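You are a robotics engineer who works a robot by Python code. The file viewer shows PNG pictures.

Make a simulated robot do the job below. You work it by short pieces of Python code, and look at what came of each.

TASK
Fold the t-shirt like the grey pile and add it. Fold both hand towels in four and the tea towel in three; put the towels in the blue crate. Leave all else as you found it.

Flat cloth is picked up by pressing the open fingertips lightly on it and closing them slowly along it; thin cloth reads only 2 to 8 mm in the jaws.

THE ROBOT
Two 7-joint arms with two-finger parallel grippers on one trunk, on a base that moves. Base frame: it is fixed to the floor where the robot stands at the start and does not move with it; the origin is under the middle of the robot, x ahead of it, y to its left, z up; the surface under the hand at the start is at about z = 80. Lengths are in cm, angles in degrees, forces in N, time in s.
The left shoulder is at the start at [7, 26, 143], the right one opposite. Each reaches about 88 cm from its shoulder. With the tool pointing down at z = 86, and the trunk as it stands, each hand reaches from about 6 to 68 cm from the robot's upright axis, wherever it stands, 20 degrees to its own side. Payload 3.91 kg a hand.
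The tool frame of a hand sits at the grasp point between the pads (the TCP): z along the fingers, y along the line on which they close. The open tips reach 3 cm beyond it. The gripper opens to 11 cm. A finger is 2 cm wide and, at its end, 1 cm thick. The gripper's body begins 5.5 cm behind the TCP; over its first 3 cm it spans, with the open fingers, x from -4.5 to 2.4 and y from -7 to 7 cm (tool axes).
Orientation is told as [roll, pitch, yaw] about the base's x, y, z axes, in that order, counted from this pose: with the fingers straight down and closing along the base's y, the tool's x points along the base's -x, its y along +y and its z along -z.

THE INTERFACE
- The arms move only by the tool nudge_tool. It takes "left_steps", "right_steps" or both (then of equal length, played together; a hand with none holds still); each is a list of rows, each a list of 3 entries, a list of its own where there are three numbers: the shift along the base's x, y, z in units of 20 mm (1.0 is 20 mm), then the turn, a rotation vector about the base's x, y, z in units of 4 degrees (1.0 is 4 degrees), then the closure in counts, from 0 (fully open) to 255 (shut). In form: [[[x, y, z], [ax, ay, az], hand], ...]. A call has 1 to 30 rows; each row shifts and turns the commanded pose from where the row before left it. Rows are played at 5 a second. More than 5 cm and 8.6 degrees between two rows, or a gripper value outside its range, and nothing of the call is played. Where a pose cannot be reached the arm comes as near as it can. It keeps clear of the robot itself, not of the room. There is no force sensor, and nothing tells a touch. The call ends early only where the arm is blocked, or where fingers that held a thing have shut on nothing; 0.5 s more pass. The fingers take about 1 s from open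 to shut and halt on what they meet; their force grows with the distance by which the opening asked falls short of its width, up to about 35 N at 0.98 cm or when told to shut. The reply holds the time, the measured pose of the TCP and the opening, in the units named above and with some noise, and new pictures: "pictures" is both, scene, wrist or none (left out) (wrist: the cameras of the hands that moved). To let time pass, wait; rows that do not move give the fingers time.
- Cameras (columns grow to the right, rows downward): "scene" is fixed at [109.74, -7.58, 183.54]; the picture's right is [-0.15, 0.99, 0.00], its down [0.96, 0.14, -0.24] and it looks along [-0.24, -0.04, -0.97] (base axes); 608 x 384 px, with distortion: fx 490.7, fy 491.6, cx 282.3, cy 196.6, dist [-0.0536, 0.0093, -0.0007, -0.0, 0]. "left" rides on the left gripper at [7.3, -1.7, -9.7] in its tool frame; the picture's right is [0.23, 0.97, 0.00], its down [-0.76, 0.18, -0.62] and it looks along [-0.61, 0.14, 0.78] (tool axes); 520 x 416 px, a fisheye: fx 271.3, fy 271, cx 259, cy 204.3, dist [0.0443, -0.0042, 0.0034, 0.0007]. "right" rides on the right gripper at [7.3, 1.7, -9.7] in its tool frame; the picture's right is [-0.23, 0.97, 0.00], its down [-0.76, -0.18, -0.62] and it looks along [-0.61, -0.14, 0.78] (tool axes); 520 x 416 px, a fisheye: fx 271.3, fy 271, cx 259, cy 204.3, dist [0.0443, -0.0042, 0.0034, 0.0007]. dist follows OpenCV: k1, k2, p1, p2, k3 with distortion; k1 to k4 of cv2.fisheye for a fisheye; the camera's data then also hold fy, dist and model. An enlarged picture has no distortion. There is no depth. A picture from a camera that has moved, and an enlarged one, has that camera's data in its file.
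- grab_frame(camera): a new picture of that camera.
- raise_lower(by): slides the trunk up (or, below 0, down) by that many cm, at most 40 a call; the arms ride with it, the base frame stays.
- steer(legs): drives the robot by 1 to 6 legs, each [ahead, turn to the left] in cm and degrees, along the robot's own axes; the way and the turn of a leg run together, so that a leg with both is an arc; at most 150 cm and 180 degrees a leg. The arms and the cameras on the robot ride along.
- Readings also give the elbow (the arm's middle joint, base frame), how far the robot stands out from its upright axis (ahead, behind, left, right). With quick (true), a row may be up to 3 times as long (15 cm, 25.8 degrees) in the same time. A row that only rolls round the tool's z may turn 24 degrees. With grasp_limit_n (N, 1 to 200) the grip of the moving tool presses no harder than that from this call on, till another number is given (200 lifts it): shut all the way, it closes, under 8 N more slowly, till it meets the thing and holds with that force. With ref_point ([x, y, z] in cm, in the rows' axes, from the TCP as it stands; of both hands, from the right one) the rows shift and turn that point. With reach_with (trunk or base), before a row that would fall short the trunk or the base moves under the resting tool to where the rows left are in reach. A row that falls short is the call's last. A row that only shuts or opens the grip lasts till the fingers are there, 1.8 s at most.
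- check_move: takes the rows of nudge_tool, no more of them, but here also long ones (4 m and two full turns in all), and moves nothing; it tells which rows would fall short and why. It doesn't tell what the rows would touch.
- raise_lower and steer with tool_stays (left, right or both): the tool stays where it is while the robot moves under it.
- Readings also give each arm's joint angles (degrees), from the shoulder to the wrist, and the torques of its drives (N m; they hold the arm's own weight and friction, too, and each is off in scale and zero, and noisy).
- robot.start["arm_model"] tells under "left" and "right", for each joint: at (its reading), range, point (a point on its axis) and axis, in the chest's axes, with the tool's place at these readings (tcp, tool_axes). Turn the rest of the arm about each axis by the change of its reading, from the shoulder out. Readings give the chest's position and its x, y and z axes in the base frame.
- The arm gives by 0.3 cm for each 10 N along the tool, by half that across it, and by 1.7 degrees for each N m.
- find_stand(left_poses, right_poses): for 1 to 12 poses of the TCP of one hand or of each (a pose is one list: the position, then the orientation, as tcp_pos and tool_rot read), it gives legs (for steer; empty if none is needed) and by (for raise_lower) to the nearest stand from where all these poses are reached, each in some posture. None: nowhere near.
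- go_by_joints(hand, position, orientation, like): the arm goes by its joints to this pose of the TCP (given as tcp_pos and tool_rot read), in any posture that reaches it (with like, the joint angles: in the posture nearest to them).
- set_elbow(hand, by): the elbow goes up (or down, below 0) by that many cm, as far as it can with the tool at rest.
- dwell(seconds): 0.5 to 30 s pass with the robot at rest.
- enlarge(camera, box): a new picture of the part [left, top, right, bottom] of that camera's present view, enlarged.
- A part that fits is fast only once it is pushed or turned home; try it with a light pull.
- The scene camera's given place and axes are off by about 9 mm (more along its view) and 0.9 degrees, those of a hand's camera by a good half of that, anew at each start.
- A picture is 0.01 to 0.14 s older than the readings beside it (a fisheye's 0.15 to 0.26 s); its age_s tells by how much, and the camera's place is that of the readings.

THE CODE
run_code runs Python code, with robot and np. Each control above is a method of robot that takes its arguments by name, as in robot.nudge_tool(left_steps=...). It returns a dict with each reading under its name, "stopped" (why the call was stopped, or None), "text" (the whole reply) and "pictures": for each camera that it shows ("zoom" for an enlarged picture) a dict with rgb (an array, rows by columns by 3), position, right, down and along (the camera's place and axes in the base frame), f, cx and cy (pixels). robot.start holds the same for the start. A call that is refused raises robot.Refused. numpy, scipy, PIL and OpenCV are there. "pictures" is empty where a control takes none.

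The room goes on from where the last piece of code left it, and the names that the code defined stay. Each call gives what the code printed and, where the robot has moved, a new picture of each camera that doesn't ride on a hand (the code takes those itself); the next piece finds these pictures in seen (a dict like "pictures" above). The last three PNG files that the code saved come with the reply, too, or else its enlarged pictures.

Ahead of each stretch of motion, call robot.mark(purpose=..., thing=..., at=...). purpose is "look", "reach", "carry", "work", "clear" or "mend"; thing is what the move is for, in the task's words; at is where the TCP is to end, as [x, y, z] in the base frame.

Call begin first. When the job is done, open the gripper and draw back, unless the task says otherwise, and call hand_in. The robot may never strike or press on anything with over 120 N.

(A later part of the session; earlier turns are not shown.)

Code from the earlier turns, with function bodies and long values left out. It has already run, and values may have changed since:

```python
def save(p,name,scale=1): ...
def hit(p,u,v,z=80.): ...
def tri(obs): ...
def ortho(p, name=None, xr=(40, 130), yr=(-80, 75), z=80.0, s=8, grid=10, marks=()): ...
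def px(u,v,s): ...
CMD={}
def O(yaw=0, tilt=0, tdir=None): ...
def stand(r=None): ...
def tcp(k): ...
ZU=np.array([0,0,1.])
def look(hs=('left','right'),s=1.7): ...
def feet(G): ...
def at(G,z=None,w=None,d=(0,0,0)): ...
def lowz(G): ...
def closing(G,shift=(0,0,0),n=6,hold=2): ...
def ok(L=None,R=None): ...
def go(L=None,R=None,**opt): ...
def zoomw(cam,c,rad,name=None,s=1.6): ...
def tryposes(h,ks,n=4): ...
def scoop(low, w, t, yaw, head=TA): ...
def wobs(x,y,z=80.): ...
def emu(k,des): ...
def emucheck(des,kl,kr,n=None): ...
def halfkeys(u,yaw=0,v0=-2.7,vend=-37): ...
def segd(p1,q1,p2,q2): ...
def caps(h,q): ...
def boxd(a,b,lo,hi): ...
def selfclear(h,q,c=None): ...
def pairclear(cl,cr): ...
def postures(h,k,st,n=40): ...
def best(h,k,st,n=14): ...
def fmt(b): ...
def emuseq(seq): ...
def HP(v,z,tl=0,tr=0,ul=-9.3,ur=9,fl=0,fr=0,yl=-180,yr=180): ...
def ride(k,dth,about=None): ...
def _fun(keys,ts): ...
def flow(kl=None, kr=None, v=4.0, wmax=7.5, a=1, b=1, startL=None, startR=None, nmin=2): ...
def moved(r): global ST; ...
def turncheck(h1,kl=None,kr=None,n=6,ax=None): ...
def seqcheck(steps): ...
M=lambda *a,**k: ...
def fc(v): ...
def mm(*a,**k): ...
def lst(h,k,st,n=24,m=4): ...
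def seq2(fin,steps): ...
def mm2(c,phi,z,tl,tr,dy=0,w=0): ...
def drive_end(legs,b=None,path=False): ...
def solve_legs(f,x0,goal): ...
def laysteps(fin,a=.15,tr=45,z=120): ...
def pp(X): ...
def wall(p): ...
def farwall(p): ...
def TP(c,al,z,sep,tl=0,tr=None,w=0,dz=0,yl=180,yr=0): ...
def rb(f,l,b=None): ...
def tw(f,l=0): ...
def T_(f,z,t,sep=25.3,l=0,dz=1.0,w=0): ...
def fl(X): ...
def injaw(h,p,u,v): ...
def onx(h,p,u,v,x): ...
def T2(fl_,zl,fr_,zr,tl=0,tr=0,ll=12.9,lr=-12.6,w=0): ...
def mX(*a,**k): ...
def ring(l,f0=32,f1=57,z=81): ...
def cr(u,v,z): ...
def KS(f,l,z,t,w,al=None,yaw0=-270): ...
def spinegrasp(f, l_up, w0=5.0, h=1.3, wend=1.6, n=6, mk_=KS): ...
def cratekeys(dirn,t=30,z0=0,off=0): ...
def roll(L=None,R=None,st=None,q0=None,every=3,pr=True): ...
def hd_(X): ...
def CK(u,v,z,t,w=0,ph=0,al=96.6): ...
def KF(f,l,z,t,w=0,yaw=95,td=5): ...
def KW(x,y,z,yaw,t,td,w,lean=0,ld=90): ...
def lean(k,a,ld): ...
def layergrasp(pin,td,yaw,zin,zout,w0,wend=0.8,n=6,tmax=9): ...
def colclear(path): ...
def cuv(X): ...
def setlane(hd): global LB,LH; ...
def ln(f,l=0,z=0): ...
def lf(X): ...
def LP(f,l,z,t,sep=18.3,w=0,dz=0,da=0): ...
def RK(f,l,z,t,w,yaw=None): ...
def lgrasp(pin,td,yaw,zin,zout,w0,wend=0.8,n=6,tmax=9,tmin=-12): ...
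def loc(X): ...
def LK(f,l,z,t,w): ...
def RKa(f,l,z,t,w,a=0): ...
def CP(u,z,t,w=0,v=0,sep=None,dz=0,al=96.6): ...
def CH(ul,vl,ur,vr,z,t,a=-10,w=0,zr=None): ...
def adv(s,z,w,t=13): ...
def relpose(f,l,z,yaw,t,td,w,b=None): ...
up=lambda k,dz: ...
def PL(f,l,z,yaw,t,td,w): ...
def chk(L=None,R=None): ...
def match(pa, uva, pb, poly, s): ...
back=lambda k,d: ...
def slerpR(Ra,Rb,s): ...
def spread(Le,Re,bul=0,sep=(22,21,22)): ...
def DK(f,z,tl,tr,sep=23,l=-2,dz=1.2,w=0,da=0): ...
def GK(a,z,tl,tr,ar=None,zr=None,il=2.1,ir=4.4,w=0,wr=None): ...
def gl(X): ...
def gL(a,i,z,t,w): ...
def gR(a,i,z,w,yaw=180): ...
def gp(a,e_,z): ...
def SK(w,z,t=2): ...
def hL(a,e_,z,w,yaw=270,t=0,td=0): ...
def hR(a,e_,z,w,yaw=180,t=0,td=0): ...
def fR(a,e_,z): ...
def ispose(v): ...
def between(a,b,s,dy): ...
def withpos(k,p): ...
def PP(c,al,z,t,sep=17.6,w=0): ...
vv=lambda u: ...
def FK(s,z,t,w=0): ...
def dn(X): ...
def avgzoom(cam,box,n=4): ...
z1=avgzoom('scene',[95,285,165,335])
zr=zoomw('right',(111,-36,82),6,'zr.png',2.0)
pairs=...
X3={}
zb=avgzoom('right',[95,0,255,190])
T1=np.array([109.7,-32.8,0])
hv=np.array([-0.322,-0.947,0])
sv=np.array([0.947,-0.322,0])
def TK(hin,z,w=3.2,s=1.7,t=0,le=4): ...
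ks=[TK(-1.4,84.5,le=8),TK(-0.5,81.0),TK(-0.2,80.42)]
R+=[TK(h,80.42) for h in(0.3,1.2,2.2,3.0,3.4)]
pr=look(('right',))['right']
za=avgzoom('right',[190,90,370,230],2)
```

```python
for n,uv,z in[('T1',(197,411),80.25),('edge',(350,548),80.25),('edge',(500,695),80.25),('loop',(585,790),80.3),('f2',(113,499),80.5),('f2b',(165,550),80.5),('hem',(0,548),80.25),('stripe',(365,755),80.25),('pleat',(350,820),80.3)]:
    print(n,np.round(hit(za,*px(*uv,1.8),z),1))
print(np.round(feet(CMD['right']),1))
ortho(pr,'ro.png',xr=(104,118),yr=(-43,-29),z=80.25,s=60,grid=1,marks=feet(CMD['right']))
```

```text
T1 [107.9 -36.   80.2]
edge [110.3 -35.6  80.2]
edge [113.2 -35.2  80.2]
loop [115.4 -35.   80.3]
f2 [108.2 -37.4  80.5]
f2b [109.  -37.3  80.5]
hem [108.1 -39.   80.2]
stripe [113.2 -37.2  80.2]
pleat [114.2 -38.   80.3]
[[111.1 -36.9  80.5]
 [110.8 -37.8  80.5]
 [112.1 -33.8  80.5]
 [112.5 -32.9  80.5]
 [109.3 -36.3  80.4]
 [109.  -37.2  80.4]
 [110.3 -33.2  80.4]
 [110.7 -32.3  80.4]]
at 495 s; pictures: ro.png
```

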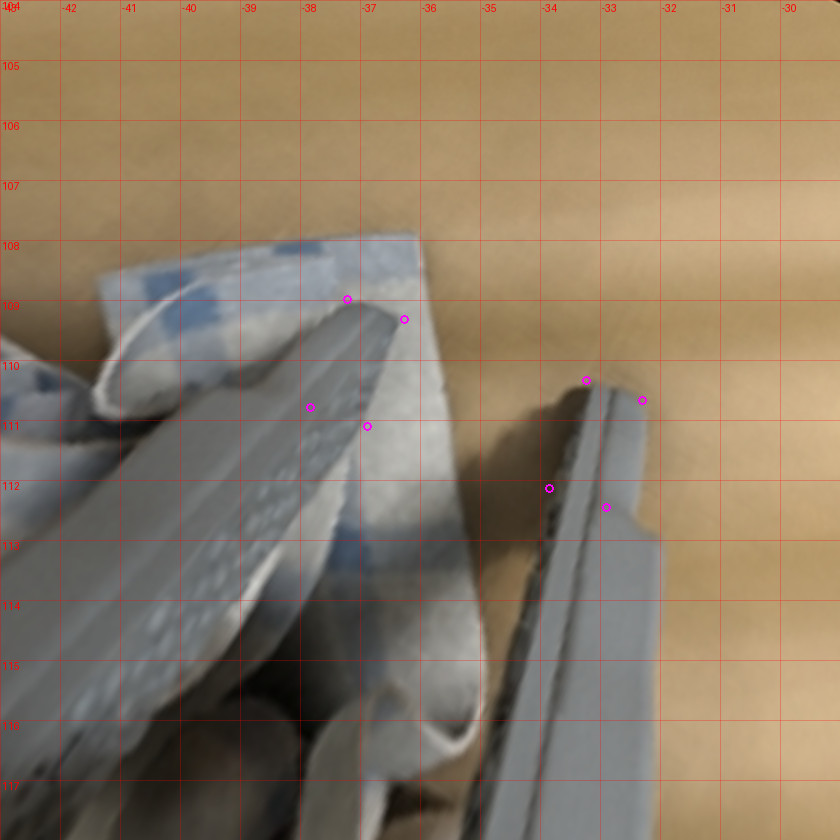

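```python
T1=np.array([107.9,-36.0,0]); YW=8.5; sv=np.array([np.cos(np.radians(YW)),np.sin(np.radians(YW)),0]); hv=np.array([sv[1],-sv[0],0])
def TK(hout,w,z,t=0,s=2.1,le=3,yaw=YW): return lean((T1+hv*(hout+w/2)+sv*s+ZU*z,O(yaw,t,yaw-90),w),le,yaw)
_,R=flow(None,[TK(-0.6,1.6,80.55,yaw=-3),TK(0.6,0.4,80.5,2)],v=1.5)
R+=[TK(0.6,0.4,80.2,2),TK(0.6,0.4,80.03,2)]+[TK(0.6,w,80.03+0.02*w,2) for w in(1.0,1.7,2.4,3.0,3.4,3.4)]
print(len(R),chk(None,R))
robot.mark(purpose='reach',thing='tea towel',at=tcp(R[-1]))
r=go(None,R)
pr=look(('right',))['right']
za=avgzoom('right',[170,90,350,240],2); save(za,'za.png',1.8)
```

```text
14 every row is in reach
t 498.3 stopped None base [52.53, 17.51, -7.1] chest z 128.04
  left tip [105.09  35.08 105.04] err [-0.06 -0.02  0.04] rot [12.3, -8.7, -113.1] w 3.55 
      q [108.3, 45.0, -105.0, 119.9, -68.2, 4.0, 60.8] elb [93.4, 63.6, 136.3] tq [26.89, -3.38, 11.38, -0.6, 0.49, -0.3, -0.06]
  right tip [110.35 -38.03  80.25] err [ 0.03 -0.07  0.15] rot [-2.4, -3.1, 8.6] w 3.36 
      q [78.5, 27.6, -126.9, 32.5, -51.9, 25.1, 92.8] elb [87.7, -28.4, 119.3] tq [24.02, 2.37, 2.57, -2.52, 0.35, 0.01, 0.01]
at 498 s; pictures: scene, r.png, za.png
```

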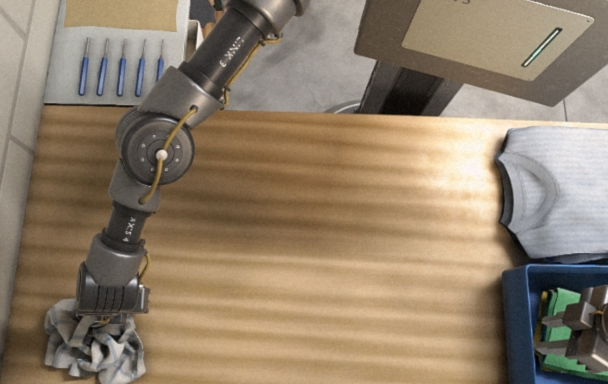

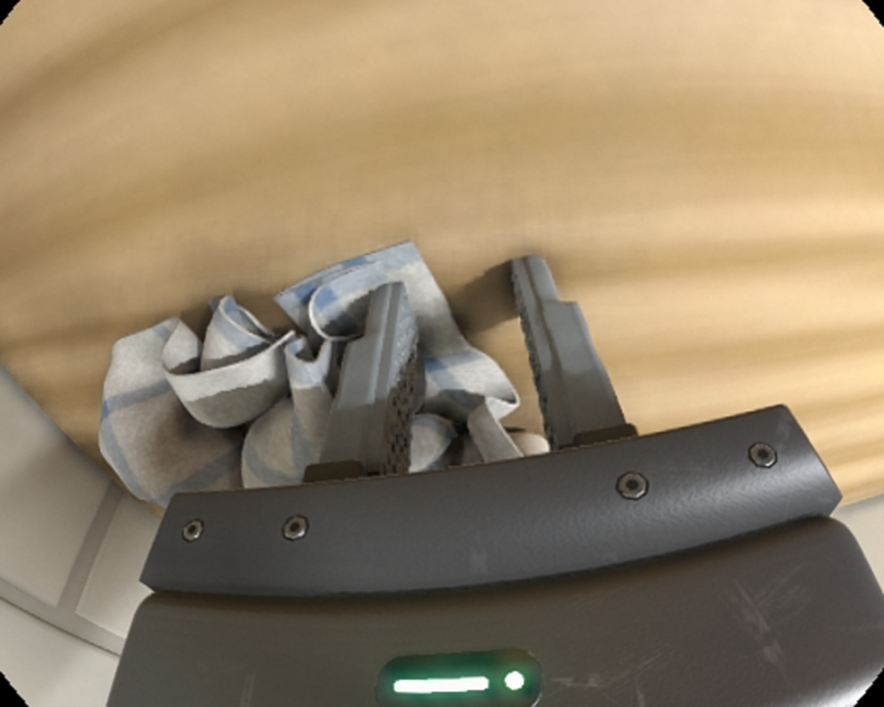

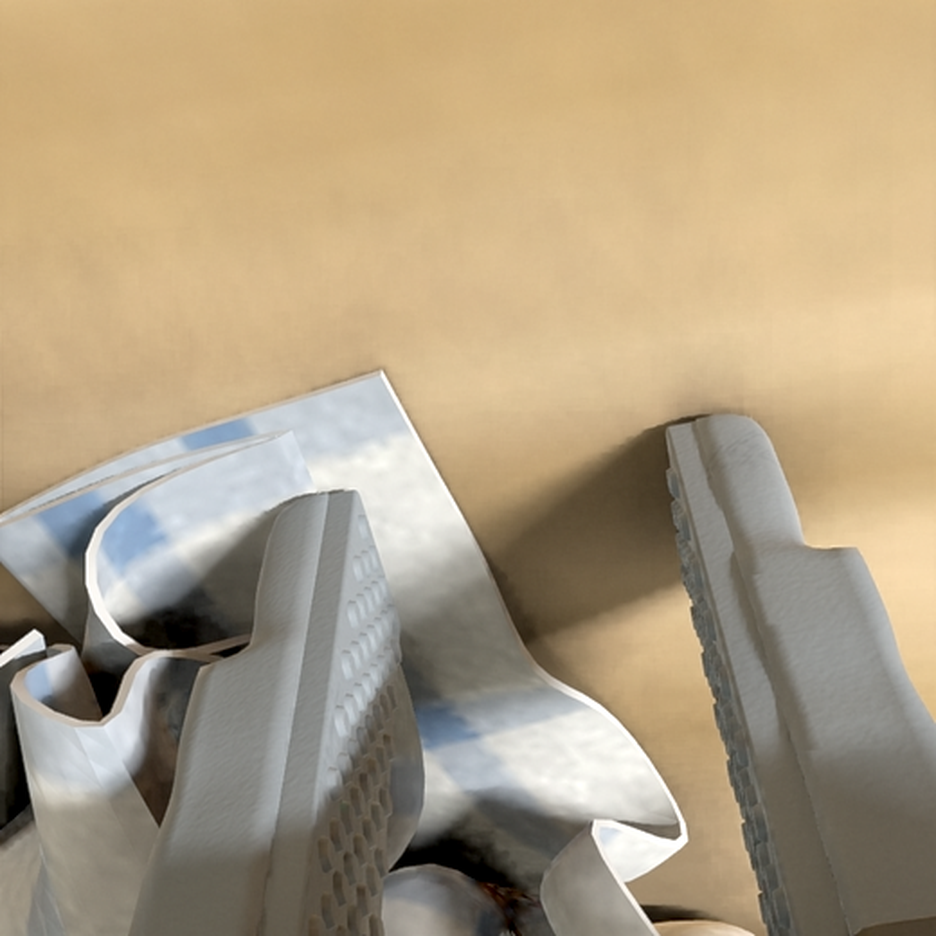

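```python
pts={}
for n,uv,z in[('T1',(382,372),80.2),('e1',(450,495),80.2),('e2',(520,640),80.2),('f2',(292,431),80.4),('f2b',(311,490),80.4),('hem',(120,462),80.2)]:
    pts[n]=hit(za,*px(*uv,1.8),z); print(n,np.round(pts[n],1))
print(np.round(feet(CMD['right']),1))
ortho(pr,'ro.png',xr=(104,118),yr=(-46,-32),z=80.2,s=60,grid=1,marks=feet(CMD['right']))
```

```text
T1 [108.3 -39.4  80.2]
e1 [109.8 -38.8  80.2]
e2 [112.  -38.1  80.2]
f2 [108.8 -40.4  80.4]
f2b [109.5 -40.3  80.4]
hem [109.2 -42.5  80.2]
[[111.5 -39.5  80.2]
 [111.6 -40.5  80.2]
 [111.  -36.1  80.1]
 [110.9 -35.2  80.1]
 [109.6 -39.8  80.1]
 [109.8 -40.8  80.1]
 [109.1 -36.4  80. ]
 [109.  -35.4  80. ]]
at 498 s; pictures: ro.png
```

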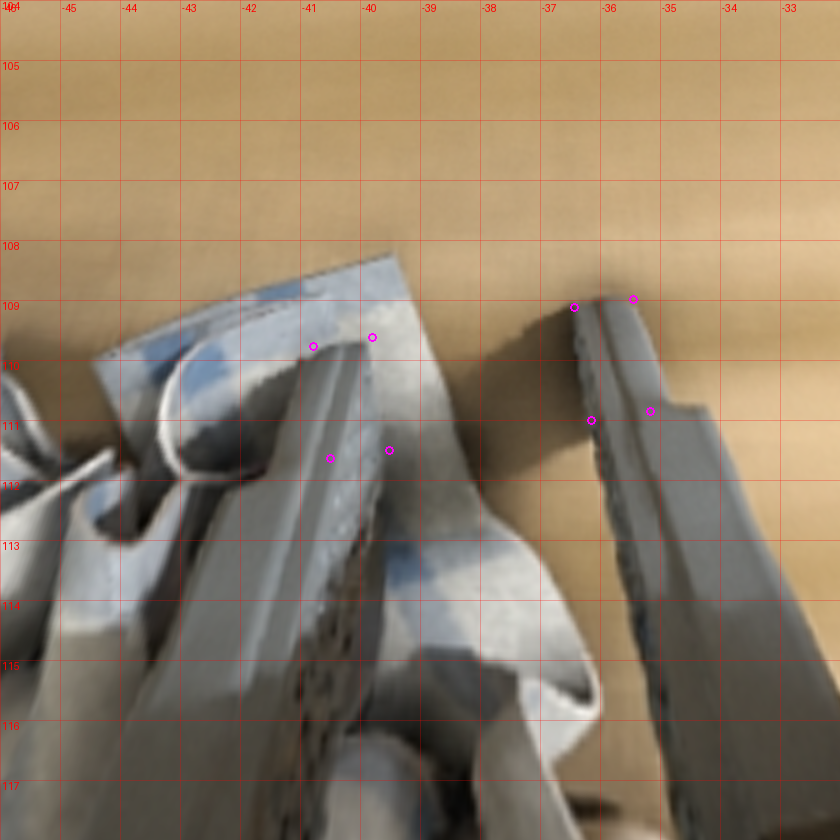

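```python
def DG(p,z,yaw,w=3.4,t=5,le=2):   # p: centre of the inner fingertip
    o=np.array([-np.sin(np.radians(yaw)),np.cos(np.radians(yaw)),0])
    return lean((np.array([p[0],p[1],0])+o*(w/2+.5)+ZU*z,O(yaw,t,yaw+90),w),le,yaw)
_,R=flow(None,[DG((110.6,-40.0),80.95,12,t=2),DG((110.3,-39.05),80.8,16),DG((110.3,-39.05),80.2,16)],v=0.9)
R+=[R[-1]]
_,R2=flow(None,[DG((107,-30),80.2,18,le=1),DG((102.5,-20.5),80.2,22,le=0)],v=2.2,startR=R[-1])
print(len(R),len(R2),chk(None,R+R2))
robot.mark(purpose='work',thing='tea towel',at=tcp(R2[-1]))
r=go(None,R+R2)
pr=look(('right',))['right']
ps=zoomw('scene',(112,-34,81),18,'z.png',1.8)
```

```text
6 11 every row is in reach
t 502.0 stopped None base [52.53, 17.51, -7.2] chest z 128.09
  left tip [105.08  35.07 105.04] err [-0.07 -0.03  0.04] rot [12.3, -8.7, -113.1] w 3.55 
      q [108.2, 45.0, -105.0, 119.9, -68.2, 3.9, 60.8] elb [93.4, 63.6, 136.4] tq [26.68, -2.92, 11.25, -0.71, 0.52, -0.26, 0.03]
  right tip [101.68 -18.61  80.44] err [ 0.   -0.15  0.24] rot [4.2, -0.2, 21.7] w 3.38 
      q [80.5, 35.0, -112.8, 82.4, -59.5, -0.1, 108.9] elb [85.6, -32.2, 121.5] tq [18.7, 0.87, 5.69, 1.73, 0.28, 0.68, 0.13]
at 502 s; pictures: scene, r.png, z.png
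```

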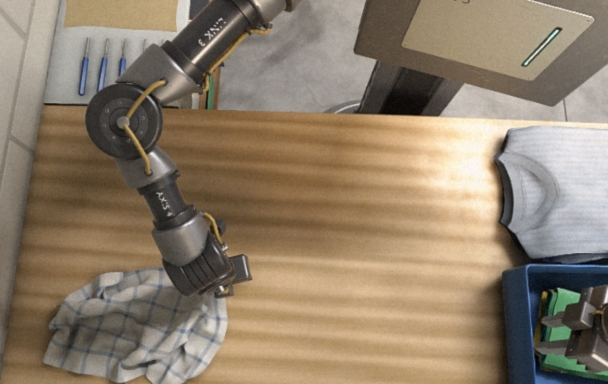

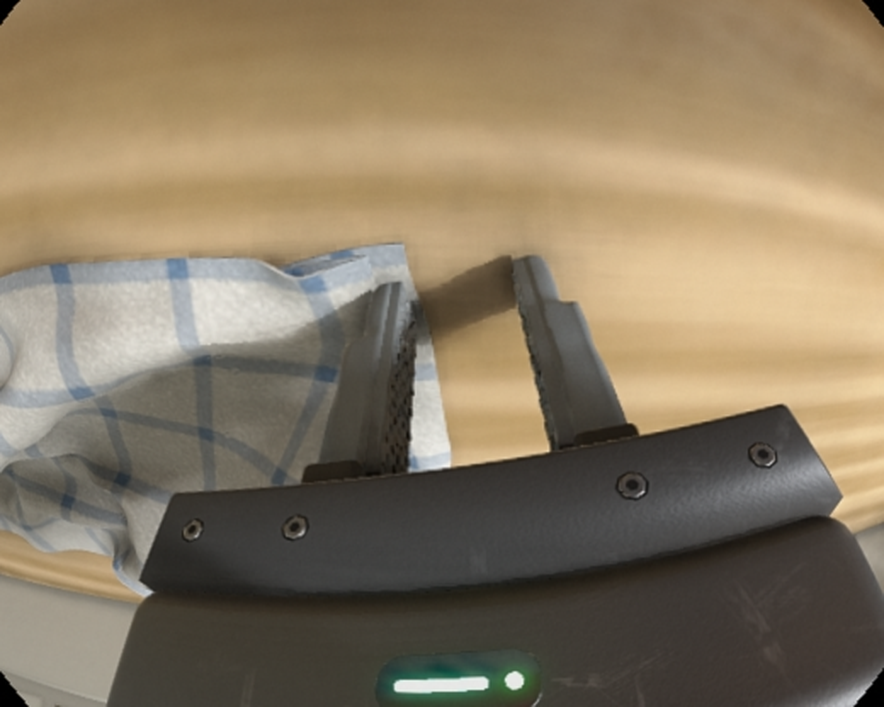

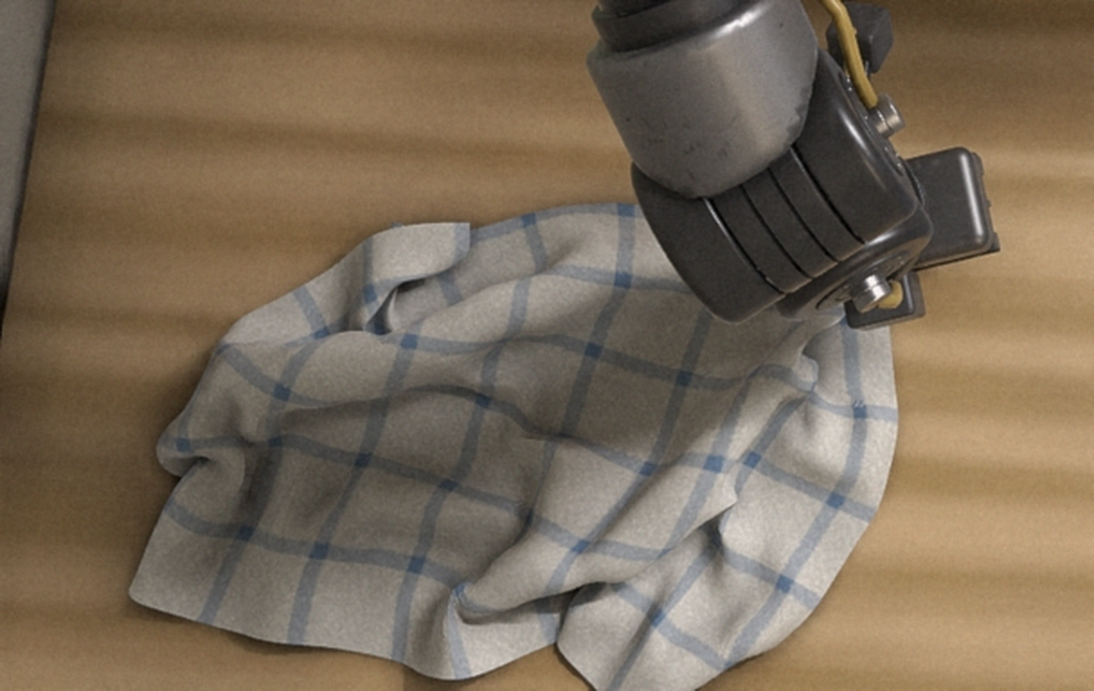

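```python
za=avgzoom('right',[140,120,280,220],2); save(za,'za.png',1.8)
zs=avgzoom('scene',[35,250,245,384],3)
ortho(zs,'o.png',xr=(98,130),yr=(-58,-14),z=80.4,s=26,grid=2)
ortho(pr,'ro.png',xr=(96,112),yr=(-32,-14),z=80.25,s=50,grid=1,marks=feet(CMD['right']))
```

```text
at 502 s; pictures: za.png, o.png, ro.png
```

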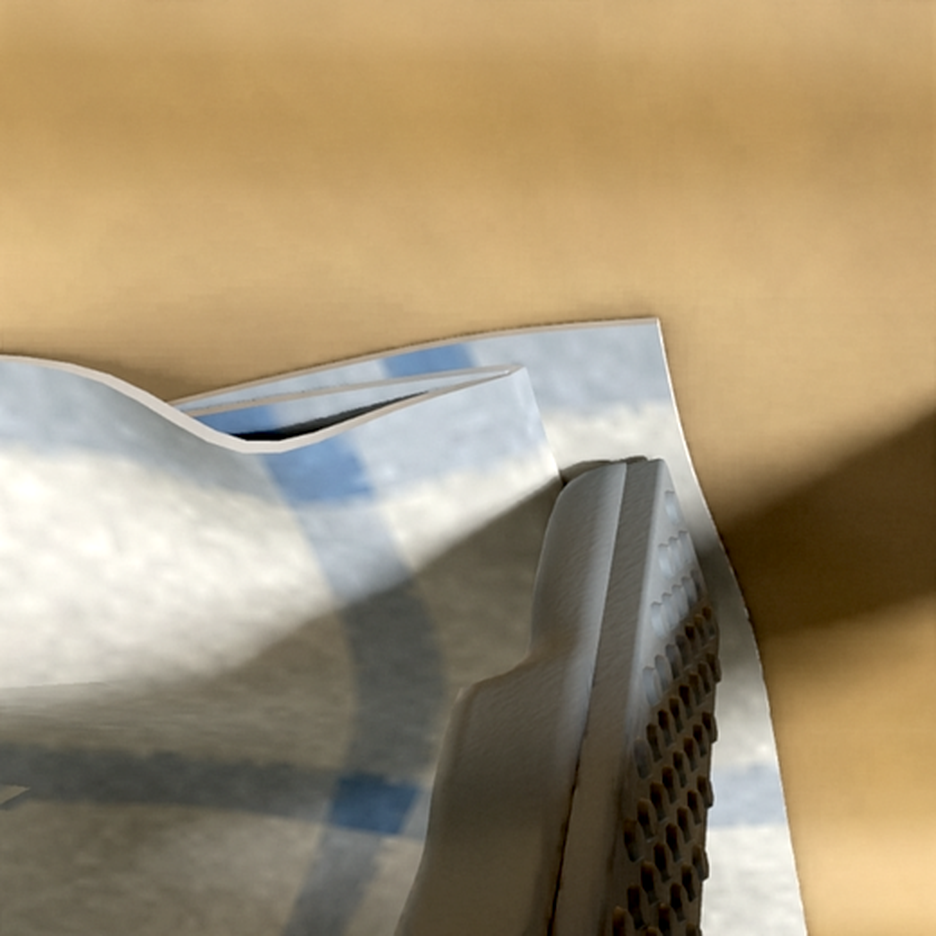

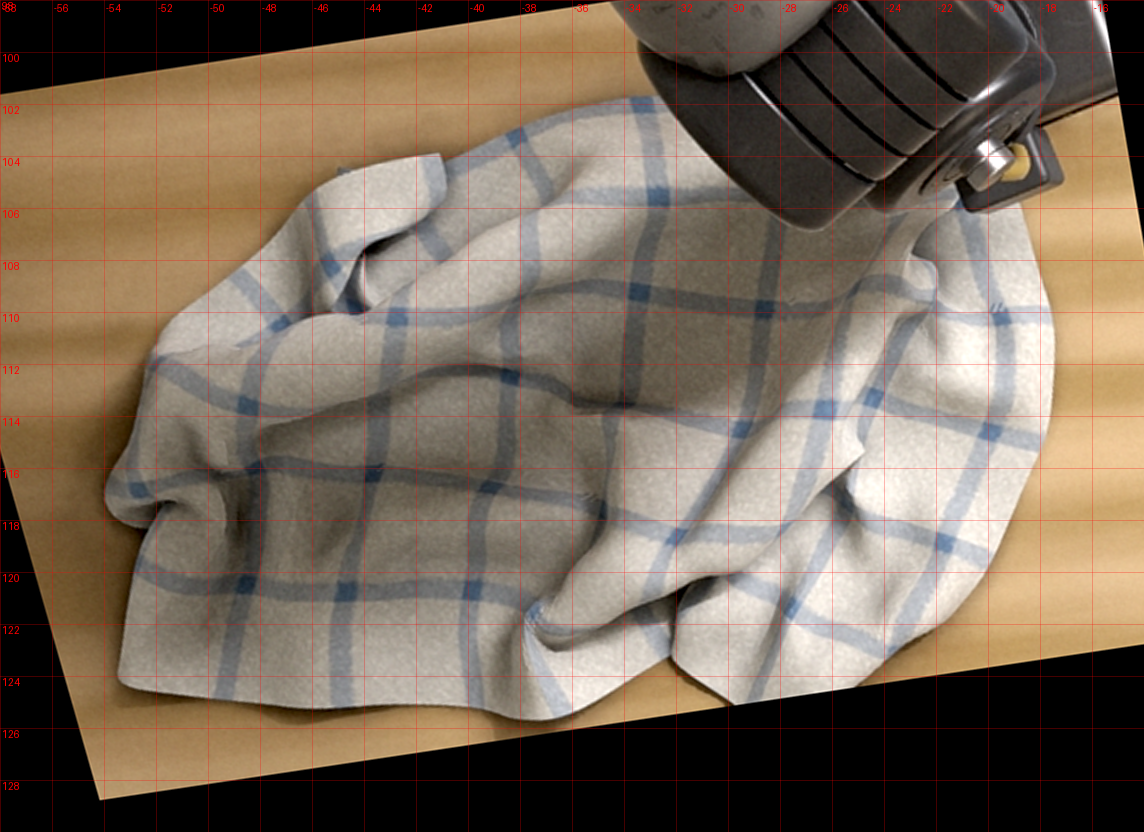

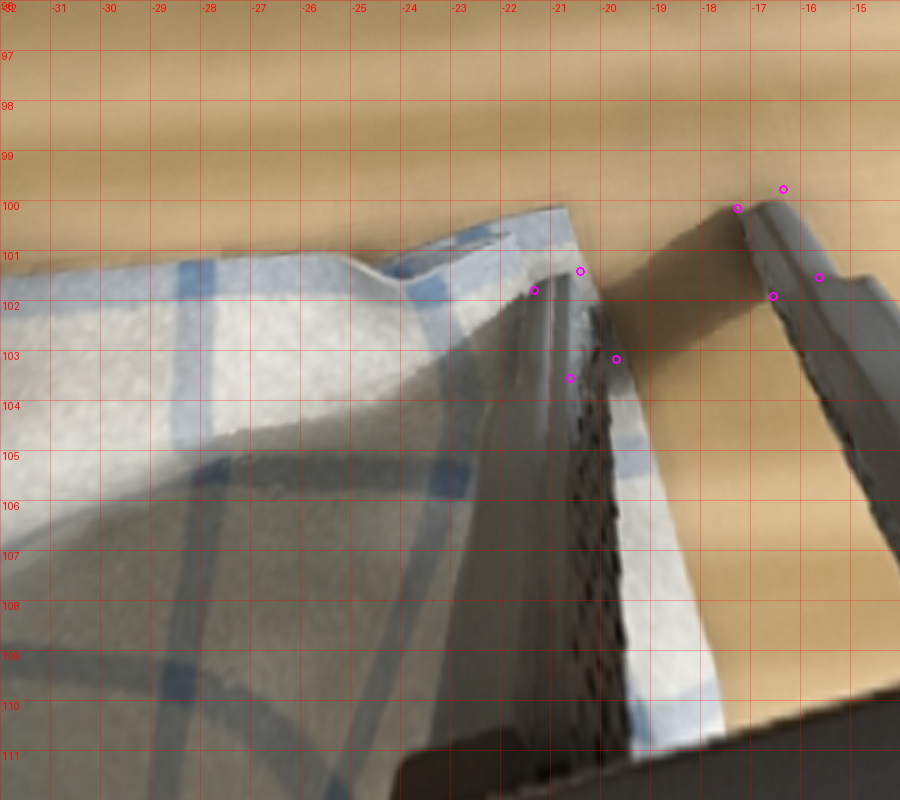

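```python
YW=12; hv=np.array([np.sin(np.radians(YW)),-np.cos(np.radians(YW)),0]); PO=np.array([102.25,-20.72,0])
def OK_(w,z,t=0,d=0): return (PO+hv*(w/2+d)+ZU*z,O(YW,t,YW-90),w)
_,R=flow(None,[at(CMD['right'],81.3),OK_(5.0,82.2,d=-1.6),OK_(5.6,81.5),OK_(5.6,79.9)],v=1.6)
R+=[R[-1]]+[OK_(w,79.9,d=-(w-5.6)*0.15) for w in(6.3,7.3,8.3,9.3,10.2,10.9,10.9)]
print(len(R),chk(None,R))
robot.mark(purpose='work',thing='tea towel',at=tcp(R[-1]))
r=go(None,R)
pr=look(('right',))['right']
ortho(pr,'ro.png',xr=(96,112),yr=(-36,-14),z=80.2,s=45,grid=1,marks=feet(CMD['right']))
```

```text
15 every row is in reach
t 505.2 stopped None base [52.53, 17.51, -7.1] chest z 128.07
  left tip [105.05  35.15 105.05] err [-0.11  0.05  0.05] rot [12.4, -8.7, -113.1] w 3.55 
      q [108.2, 45.0, -105.0, 119.9, -68.2, 3.9, 60.8] elb [93.4, 63.6, 136.4] tq [26.7, -3.06, 11.47, -0.64, 0.48, -0.25, -0.02]
  right tip [103.27 -25.22  80.33] err [0.05 0.06 0.43] rot [-0.8, -0.4, 12.0] w 10.9 
      q [80.8, 37.2, -114.0, 75.8, -59.5, -1.0, 110.8] elb [84.6, -33.4, 121.7] tq [19.23, 2.9, 3.76, -0.33, 0.07, 0.02, -0.01]
at 505 s; pictures: scene, r.png, ro.png
```

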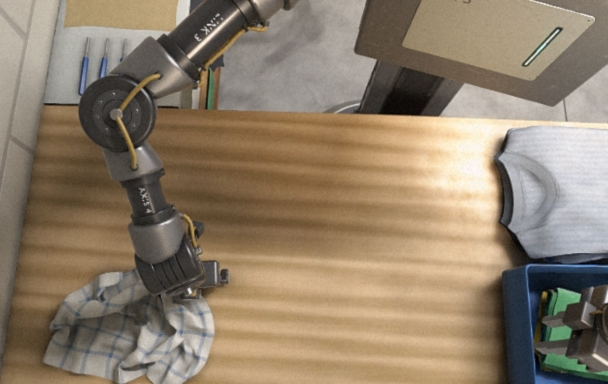

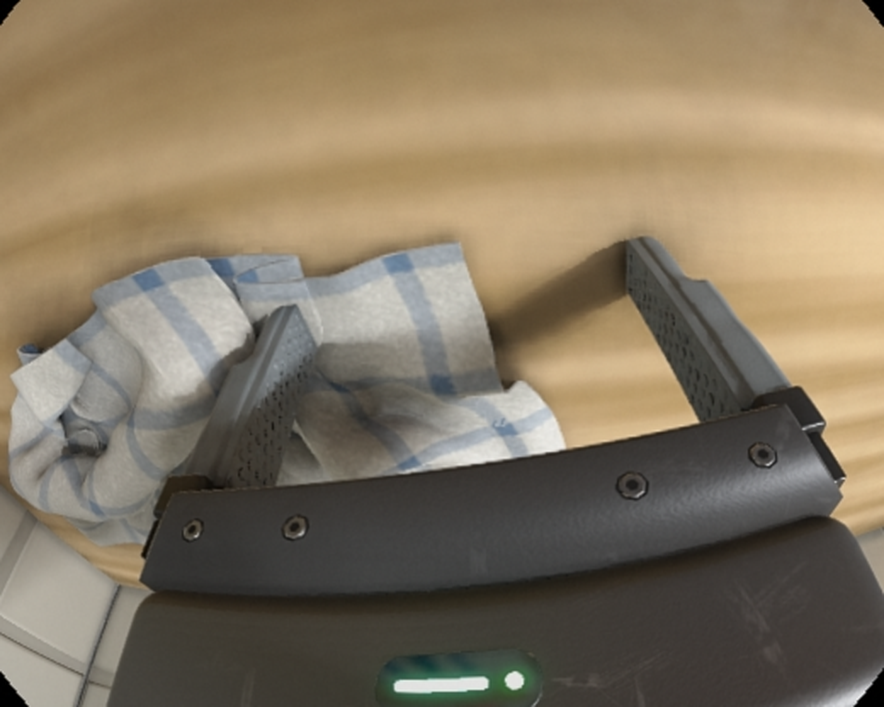

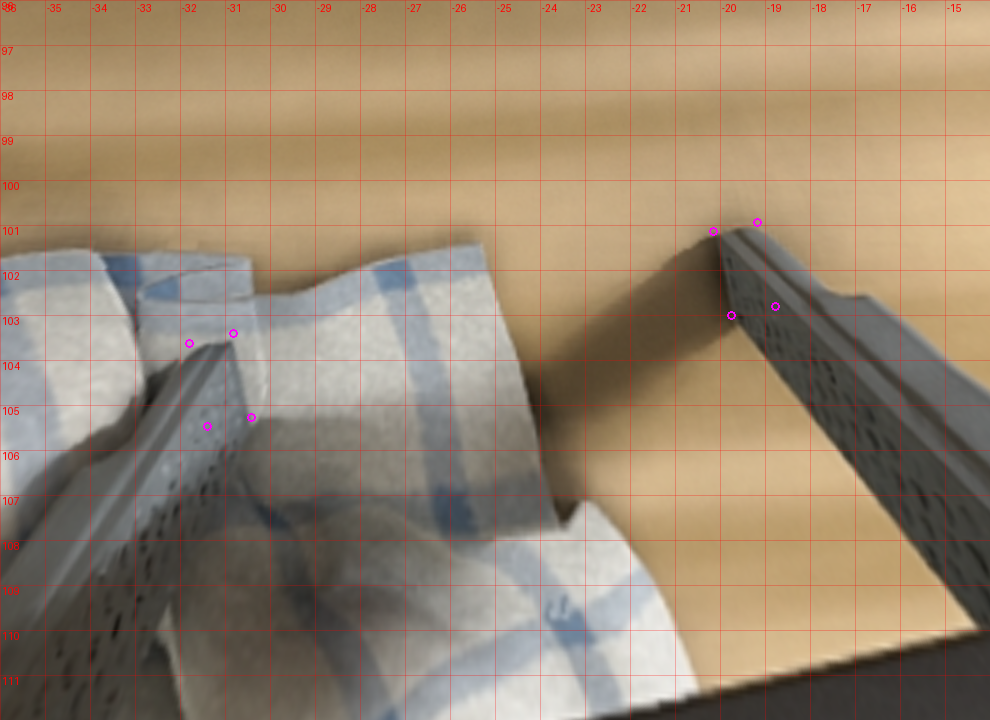

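```python
T1=np.array([101.4,-25.4,0]); YW=15; sv=np.array([np.cos(np.radians(YW)),np.sin(np.radians(YW)),0]); hv=np.array([sv[1],-sv[0],0])
def TK(hin,w,z,t=2,s=2.0): return (T1+hv*(hin-w/2)+sv*s+ZU*z,O(YW,t,YW-90),w)
G=TK(3.3,4.0,79.95)
_,R=flow(None,[at(CMD['right'],81.8),TK(4.0,6.5,82.6),TK(3.3,4.0,81.6),G],v=1.8)
R+=[G]
print(len(R),chk(None,R))
robot.mark(purpose='reach',thing='tea towel',at=tcp(G))
r=go(None,R)
za=avgzoom('right',[190,100,340,220],2); save(za,'za.png',1.6)
```

```text
8 every row is in reach
t 507.0 stopped None base [52.53, 17.51, -7.2] chest z 128.09
  left tip [105.05  35.09 105.06] err [-0.1  -0.01  0.06] rot [12.3, -8.7, -113.1] w 3.55 
      q [108.2, 45.0, -105.0, 119.9, -68.2, 3.9, 60.8] elb [93.4, 63.6, 136.4] tq [25.85, -3.25, 11.24, -0.77, 0.51, -0.3, -0.06]
  right tip [103.67 -26.17  80.21] err [-0.   -0.04  0.26] rot [-1.9, -0.2, 14.9] w 4.01 
      q [80.7, 36.9, -114.1, 74.0, -59.8, -1.2, 106.8] elb [84.8, -33.2, 121.7] tq [20.23, 1.78, 5.4, 0.49, 0.26, 0.19, -0.02]
at 507 s; pictures: scene, za.png
```

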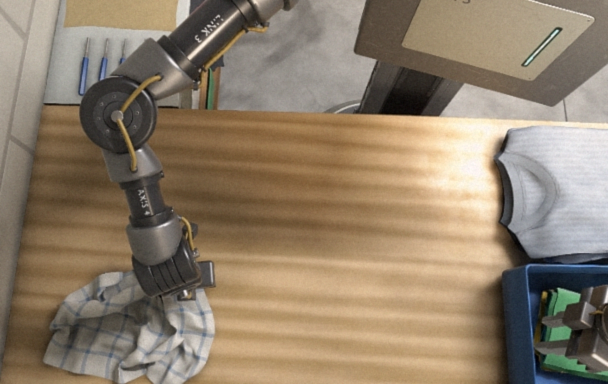

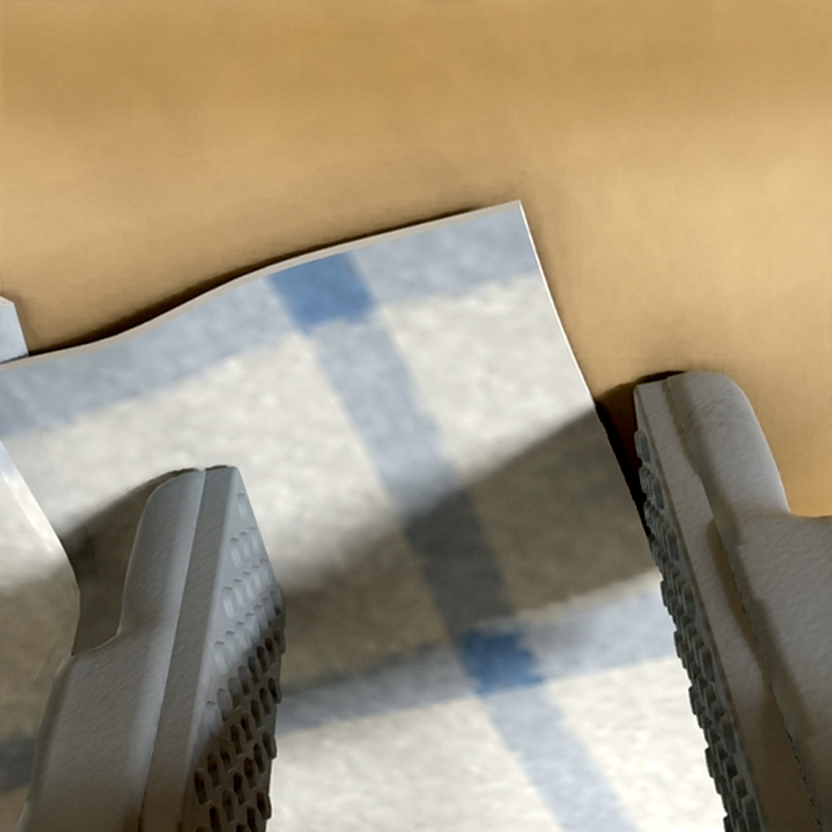

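```python
R=closing(G,hv*1.8,6,2)
r=go(None,R)
za=avgzoom('right',[210,110,330,220],2); save(za,'za.png',1.5)
print(stand())
```

```text
t 508.7 stopped None base [52.53, 17.51, -7.2] chest z 128.11
  left tip [105.09  35.09 105.04] err [-0.06 -0.01  0.04] rot [12.3, -8.7, -113.1] w 3.55 
      q [108.2, 45.0, -105.0, 119.9, -68.2, 3.9, 60.8] elb [93.4, 63.6, 136.4] tq [26.91, -3.34, 11.41, -0.65, 0.47, -0.25, -0.05]
  right tip [104.11 -27.83  80.17] err [-0.02  0.05  0.22] rot [-2.2, -0.2, 15.2] w 0.1 
      q [81.5, 36.9, -116.6, 71.6, -58.2, 0.9, 104.7] elb [84.8, -33.2, 122.0] tq [21.87, 1.16, 5.23, -0.55, 0.04, -0.16, 0.08]
(52.57, 17.81, -7.2, 128.11)
at 509 s; pictures: scene, za.png
```

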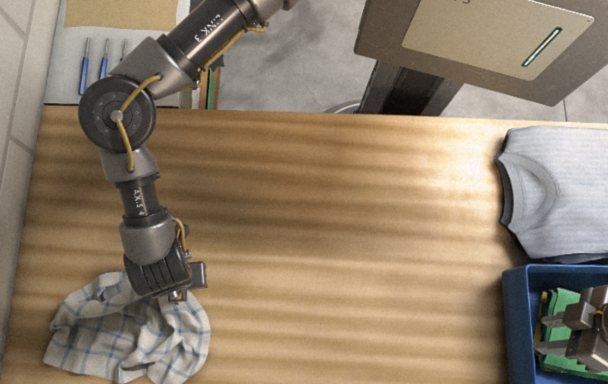

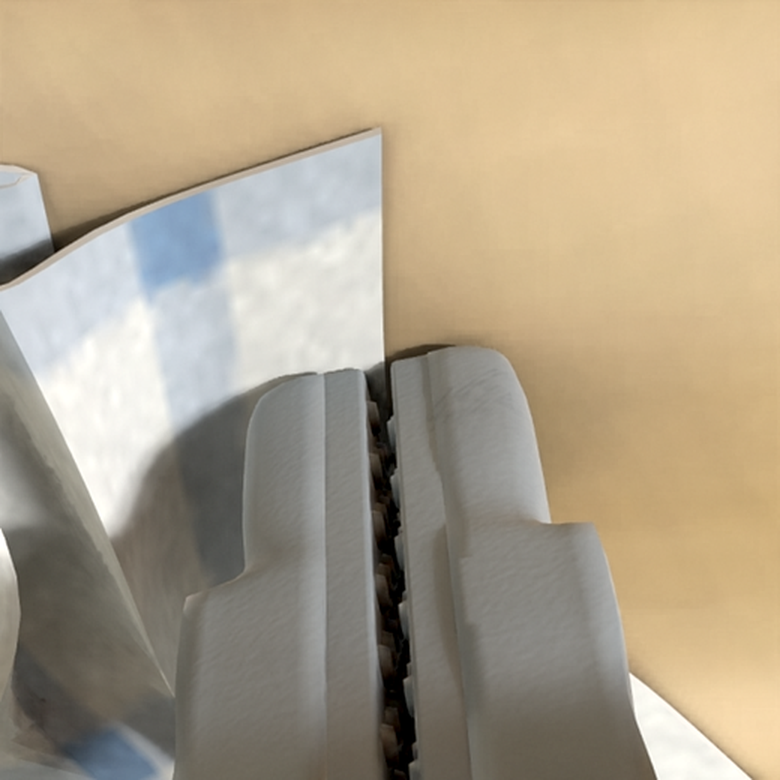

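```python
pr=look(('right',))['right']
ortho(pr,'ro.png',xr=(96,112),yr=(-38,-20),z=80.2,s=50,grid=1,marks=feet(CMD['right']))
print(hit(za,*px(381,129,1.5),80.2),hit(za,*px(385,355,1.5),80.2))
```

```text
[101.09944479 -28.11494454  80.2       ] [103.05543491 -27.96047881  80.2       ]
at 509 s; pictures: r.png, ro.png
```

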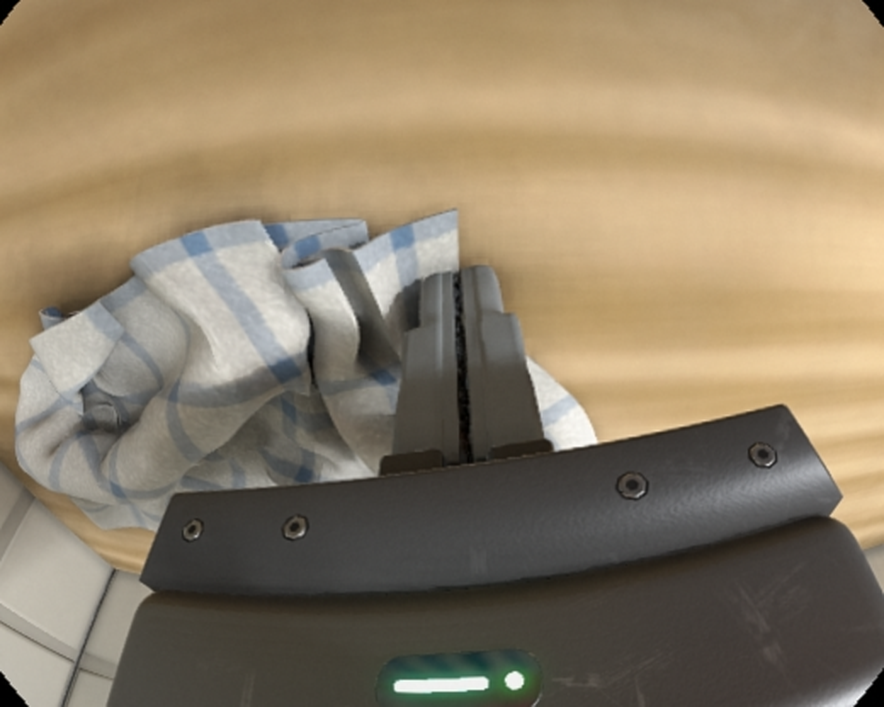

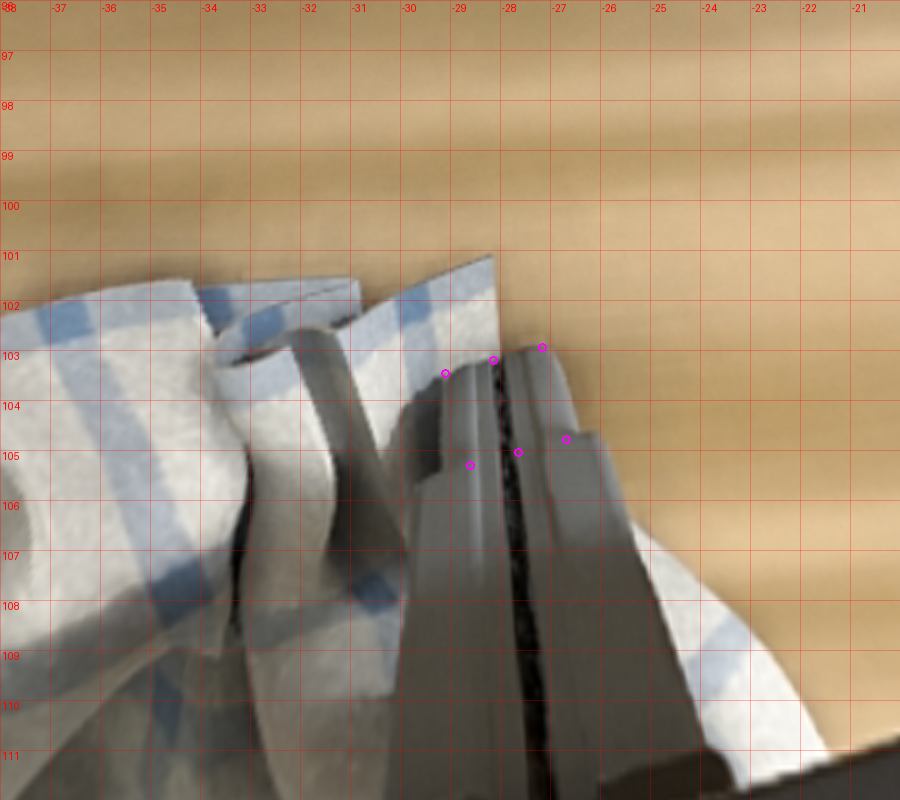

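```python
T1=np.array([101.1,-28.1,0])
def TO(hout,w,z,t=0,s=2.2): return (T1+hv*(hout+w/2)+sv*s+ZU*z,O(YW,t,YW-90),w)
_,R=flow(None,[at(CMD['right'],80.8,0),TO(0.85,0,80.8),TO(0.85,0,79.98)],v=0.8)
R+=[R[-1]]+[TO(0.85-d,0,79.98) for d in(0.6,2,3.8,5.4,6)]
T1=T1-hv*6
R+=[TO(0.85,1.2,80.0,2.5),TO(0.85,2.4,80.05,3),TO(0.85,3.1,80.08,3),TO(0.85,3.1,80.05,2),TO(0.85,3.1,79.92,-0.3),TO(0.85,3.1,79.92,-0.3)]
print(len(R),chk(None,R))
robot.mark(purpose='mend',thing='tea towel',at=tcp(R[-1]))
r=go(None,R)
za=avgzoom('right',[190,100,340,220],2); save(za,'za.png',1.6)
```

```text
17 every row is in reach
t 512.4 stopped None base [52.53, 17.51, -7.1] chest z 128.06
  left tip [105.08  35.1  105.05] err [-0.07  0.    0.05] rot [12.3, -8.7, -113.1] w 3.55 
      q [108.3, 45.0, -105.0, 119.9, -68.2, 3.9, 60.8] elb [93.4, 63.6, 136.4] tq [25.83, -3.39, 11.37, -0.83, 0.5, -0.28, -0.04]
  right tip [102.28 -24.05  80.18] err [-0.02 -0.    0.26] rot [0.3, 0.0, 15.2] w 3.12 
      q [81.1, 37.5, -114.7, 78.8, -59.0, -1.1, 110.0] elb [84.5, -33.5, 121.9] tq [20.2, 2.03, 5.77, 0.88, 0.48, 0.05, -0.02]
at 512 s; pictures: scene, za.png
```

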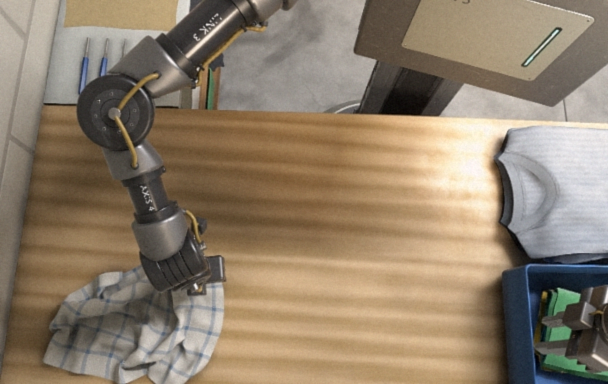

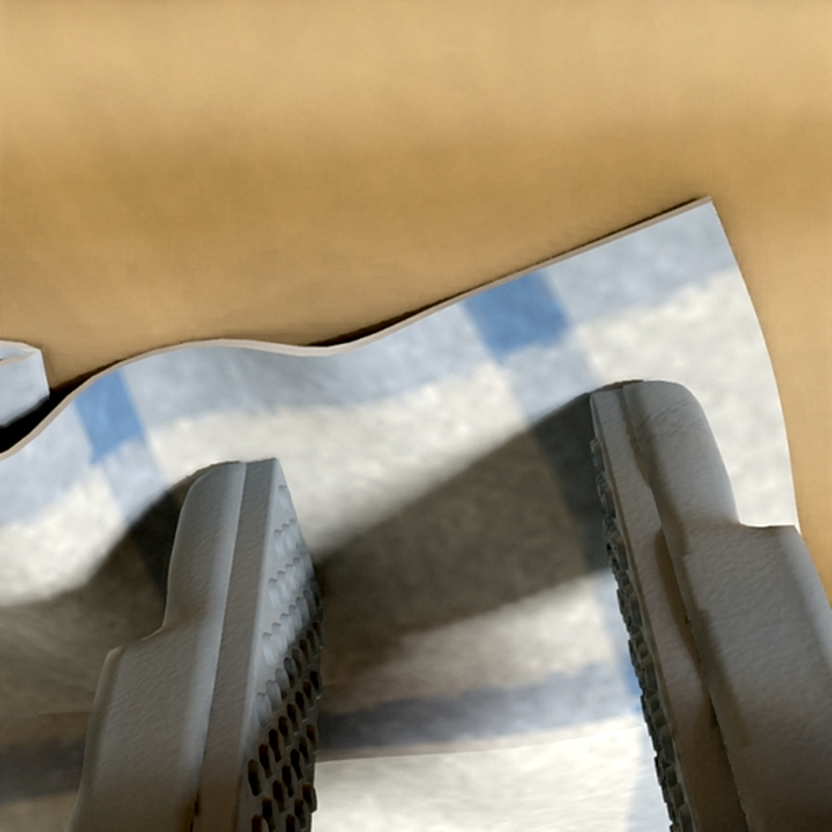

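```python
G=CMD['right']
R=closing(G,hv*1.2,6,2)
robot.mark(purpose='reach',thing='tea towel',at=tcp(R[-1]))
r=go(None,R)
za=avgzoom('right',[210,110,330,220],2); save(za,'za.png',1.5)
```

```text
t 514.1 stopped None base [52.53, 17.51, -7.1] chest z 128.06
  left tip [105.09  35.12 105.03] err [-0.06  0.02  0.03] rot [12.3, -8.7, -113.1] w 3.55 
      q [108.3, 45.0, -105.0, 119.9, -68.2, 3.9, 60.8] elb [93.4, 63.6, 136.4] tq [26.31, -3.04, 11.24, -0.82, 0.48, -0.3, -0.07]
  right tip [102.6  -25.12  80.18] err [-0.    0.1   0.26] rot [0.4, -0.3, 15.3] w 0.19 
      q [81.1, 38.2, -114.8, 77.2, -58.5, -0.1, 107.9] elb [84.3, -33.8, 121.9] tq [20.12, 2.13, 4.43, -0.15, -0.09, -0.24, 0.03]
at 514 s; pictures: scene, za.png
```

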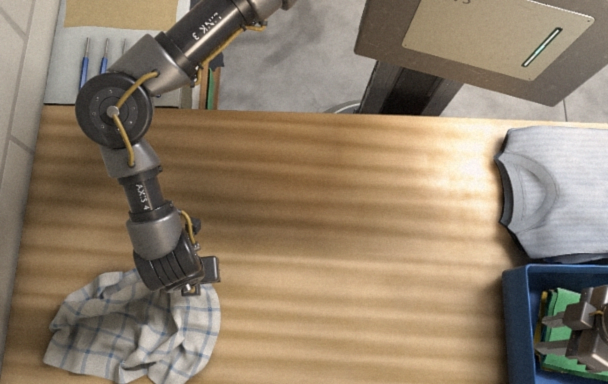

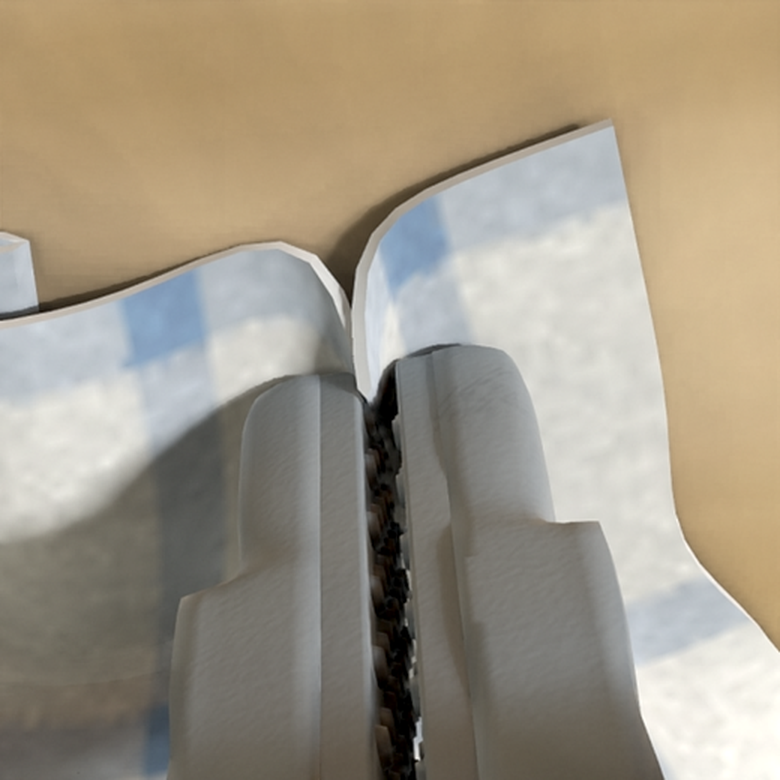

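```python
robot.mark(purpose='carry',thing='tea towel',at=tcp(at(CMD['right'],d=(0,0,14))))
moved(robot.raise_lower(by=14))
CMD['right']=(CMD['right'][0],CMD['right'][1],0)
setlane(-7.2); print(lf(CMD['right'][0]),lf(CMD['left'][0]))
kr=[PL(54,-27,114,45,8,0,0),PL(52,-7,133,90,25,10,0)]
kl=[PL(51,23,116,262,35,-80,3.5),PL(51,18,112,270,60,-90,3.5)]
L,R=flow(kl,kr,v=3.8)
t=chk(L,R); print(len(L),t); q=roll(L,R,every=5)
if 'every row' in t:
    robot.mark(purpose='carry',thing='tea towel',at=tcp(kr[-1]))
    r=go(L,R)
    P=look()
    ps=zoomw('scene',ln(52,-5,110),14,'z.png',1.6)
```

```text
t 516.4 stopped None base [52.53, 17.51, -7.1] chest z 142.02
  left tip [105.22  35.04 118.95] err [0. 0. 0.] rot [12.2, -8.7, -113.0] w 3.55 
      q [108.2, 45.0, -104.9, 119.9, -68.3, 4.0, 60.7] elb [93.4, 63.6, 150.3] tq [27.24, -3.3, 11.57, -0.5, 0.37, -0.2, 0.02]
  right tip [102.59 -25.21  93.85] err [0. 0. 0.] rot [0.3, -0.2, 15.3] w 0.19 
      q [81.1, 38.0, -115.4, 77.2, -58.0, -0.1, 108.2] elb [84.3, -33.81, 135.8] tq [24.55, 1.85, 6.71, 0.67, 0.03, 0.2, 0.1]
[ 55.  -36.1  93.9] [ 50.1  24.  119. ]
15 every row is in reach
4 pair 45.0 l elb [91, 68, 146] q [100, 53, -103, 114, -56, 10, 53] sc 8.5 e 0.0 r elb [84, -35, 145] q [97, 40, -112, 101, -70, -3, 112] sc 8.1 e 0.0 wall 32.3
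9 pair 37.7 l elb [90, 70, 141] q [88, 57, -101, 106, -40, 23, 50] sc 8.6 e 0.0 r elb [86, -29, 155] q [114, 30, -104, 116, -78, 2, 111] sc 7.1 e 0.0 wall 37.9
14 pair 30.1 l elb [90, 69, 136] q [77, 55, -98, 100, -28, 32, 53] sc 8.4 e 0.0 r elb [87, -20, 162] q [124, 15, -97, 115, -78, 5, 101] sc 4.8 e 0.0 wall 47.1
worst pair 30.1 wall 32.0
t 519.9 stopped None base [52.53, 17.51, -7.2] chest z 141.98
  left tip [105.32  29.01 112.09] err [-0.06  0.04  0.09] rot [0.1, -59.9, -97.1] w 3.55 
      q [76.1, 55.3, -97.2, 100.1, -28.5, 31.1, 52.6] elb [89.6, 68.9, 135.9] tq [25.22, 2.77, 12.75, 1.67, 1.36, 0.24, 0.01]
  right tip [103.18   4.07 133.07] err [-0.06  0.02  0.07] rot [-24.5, -4.1, 83.3] w 0.19 
      q [130.2, 13.5, -105.9, 115.5, -68.6, 7.8, 103.0] elb [84.5, -18.5, 165.5] tq [19.16, 2.82, 6.82, -3.08, 0.16, -0.46, 0.02]
at 521 s; pictures: scene, l.png, r.png, z.png
```

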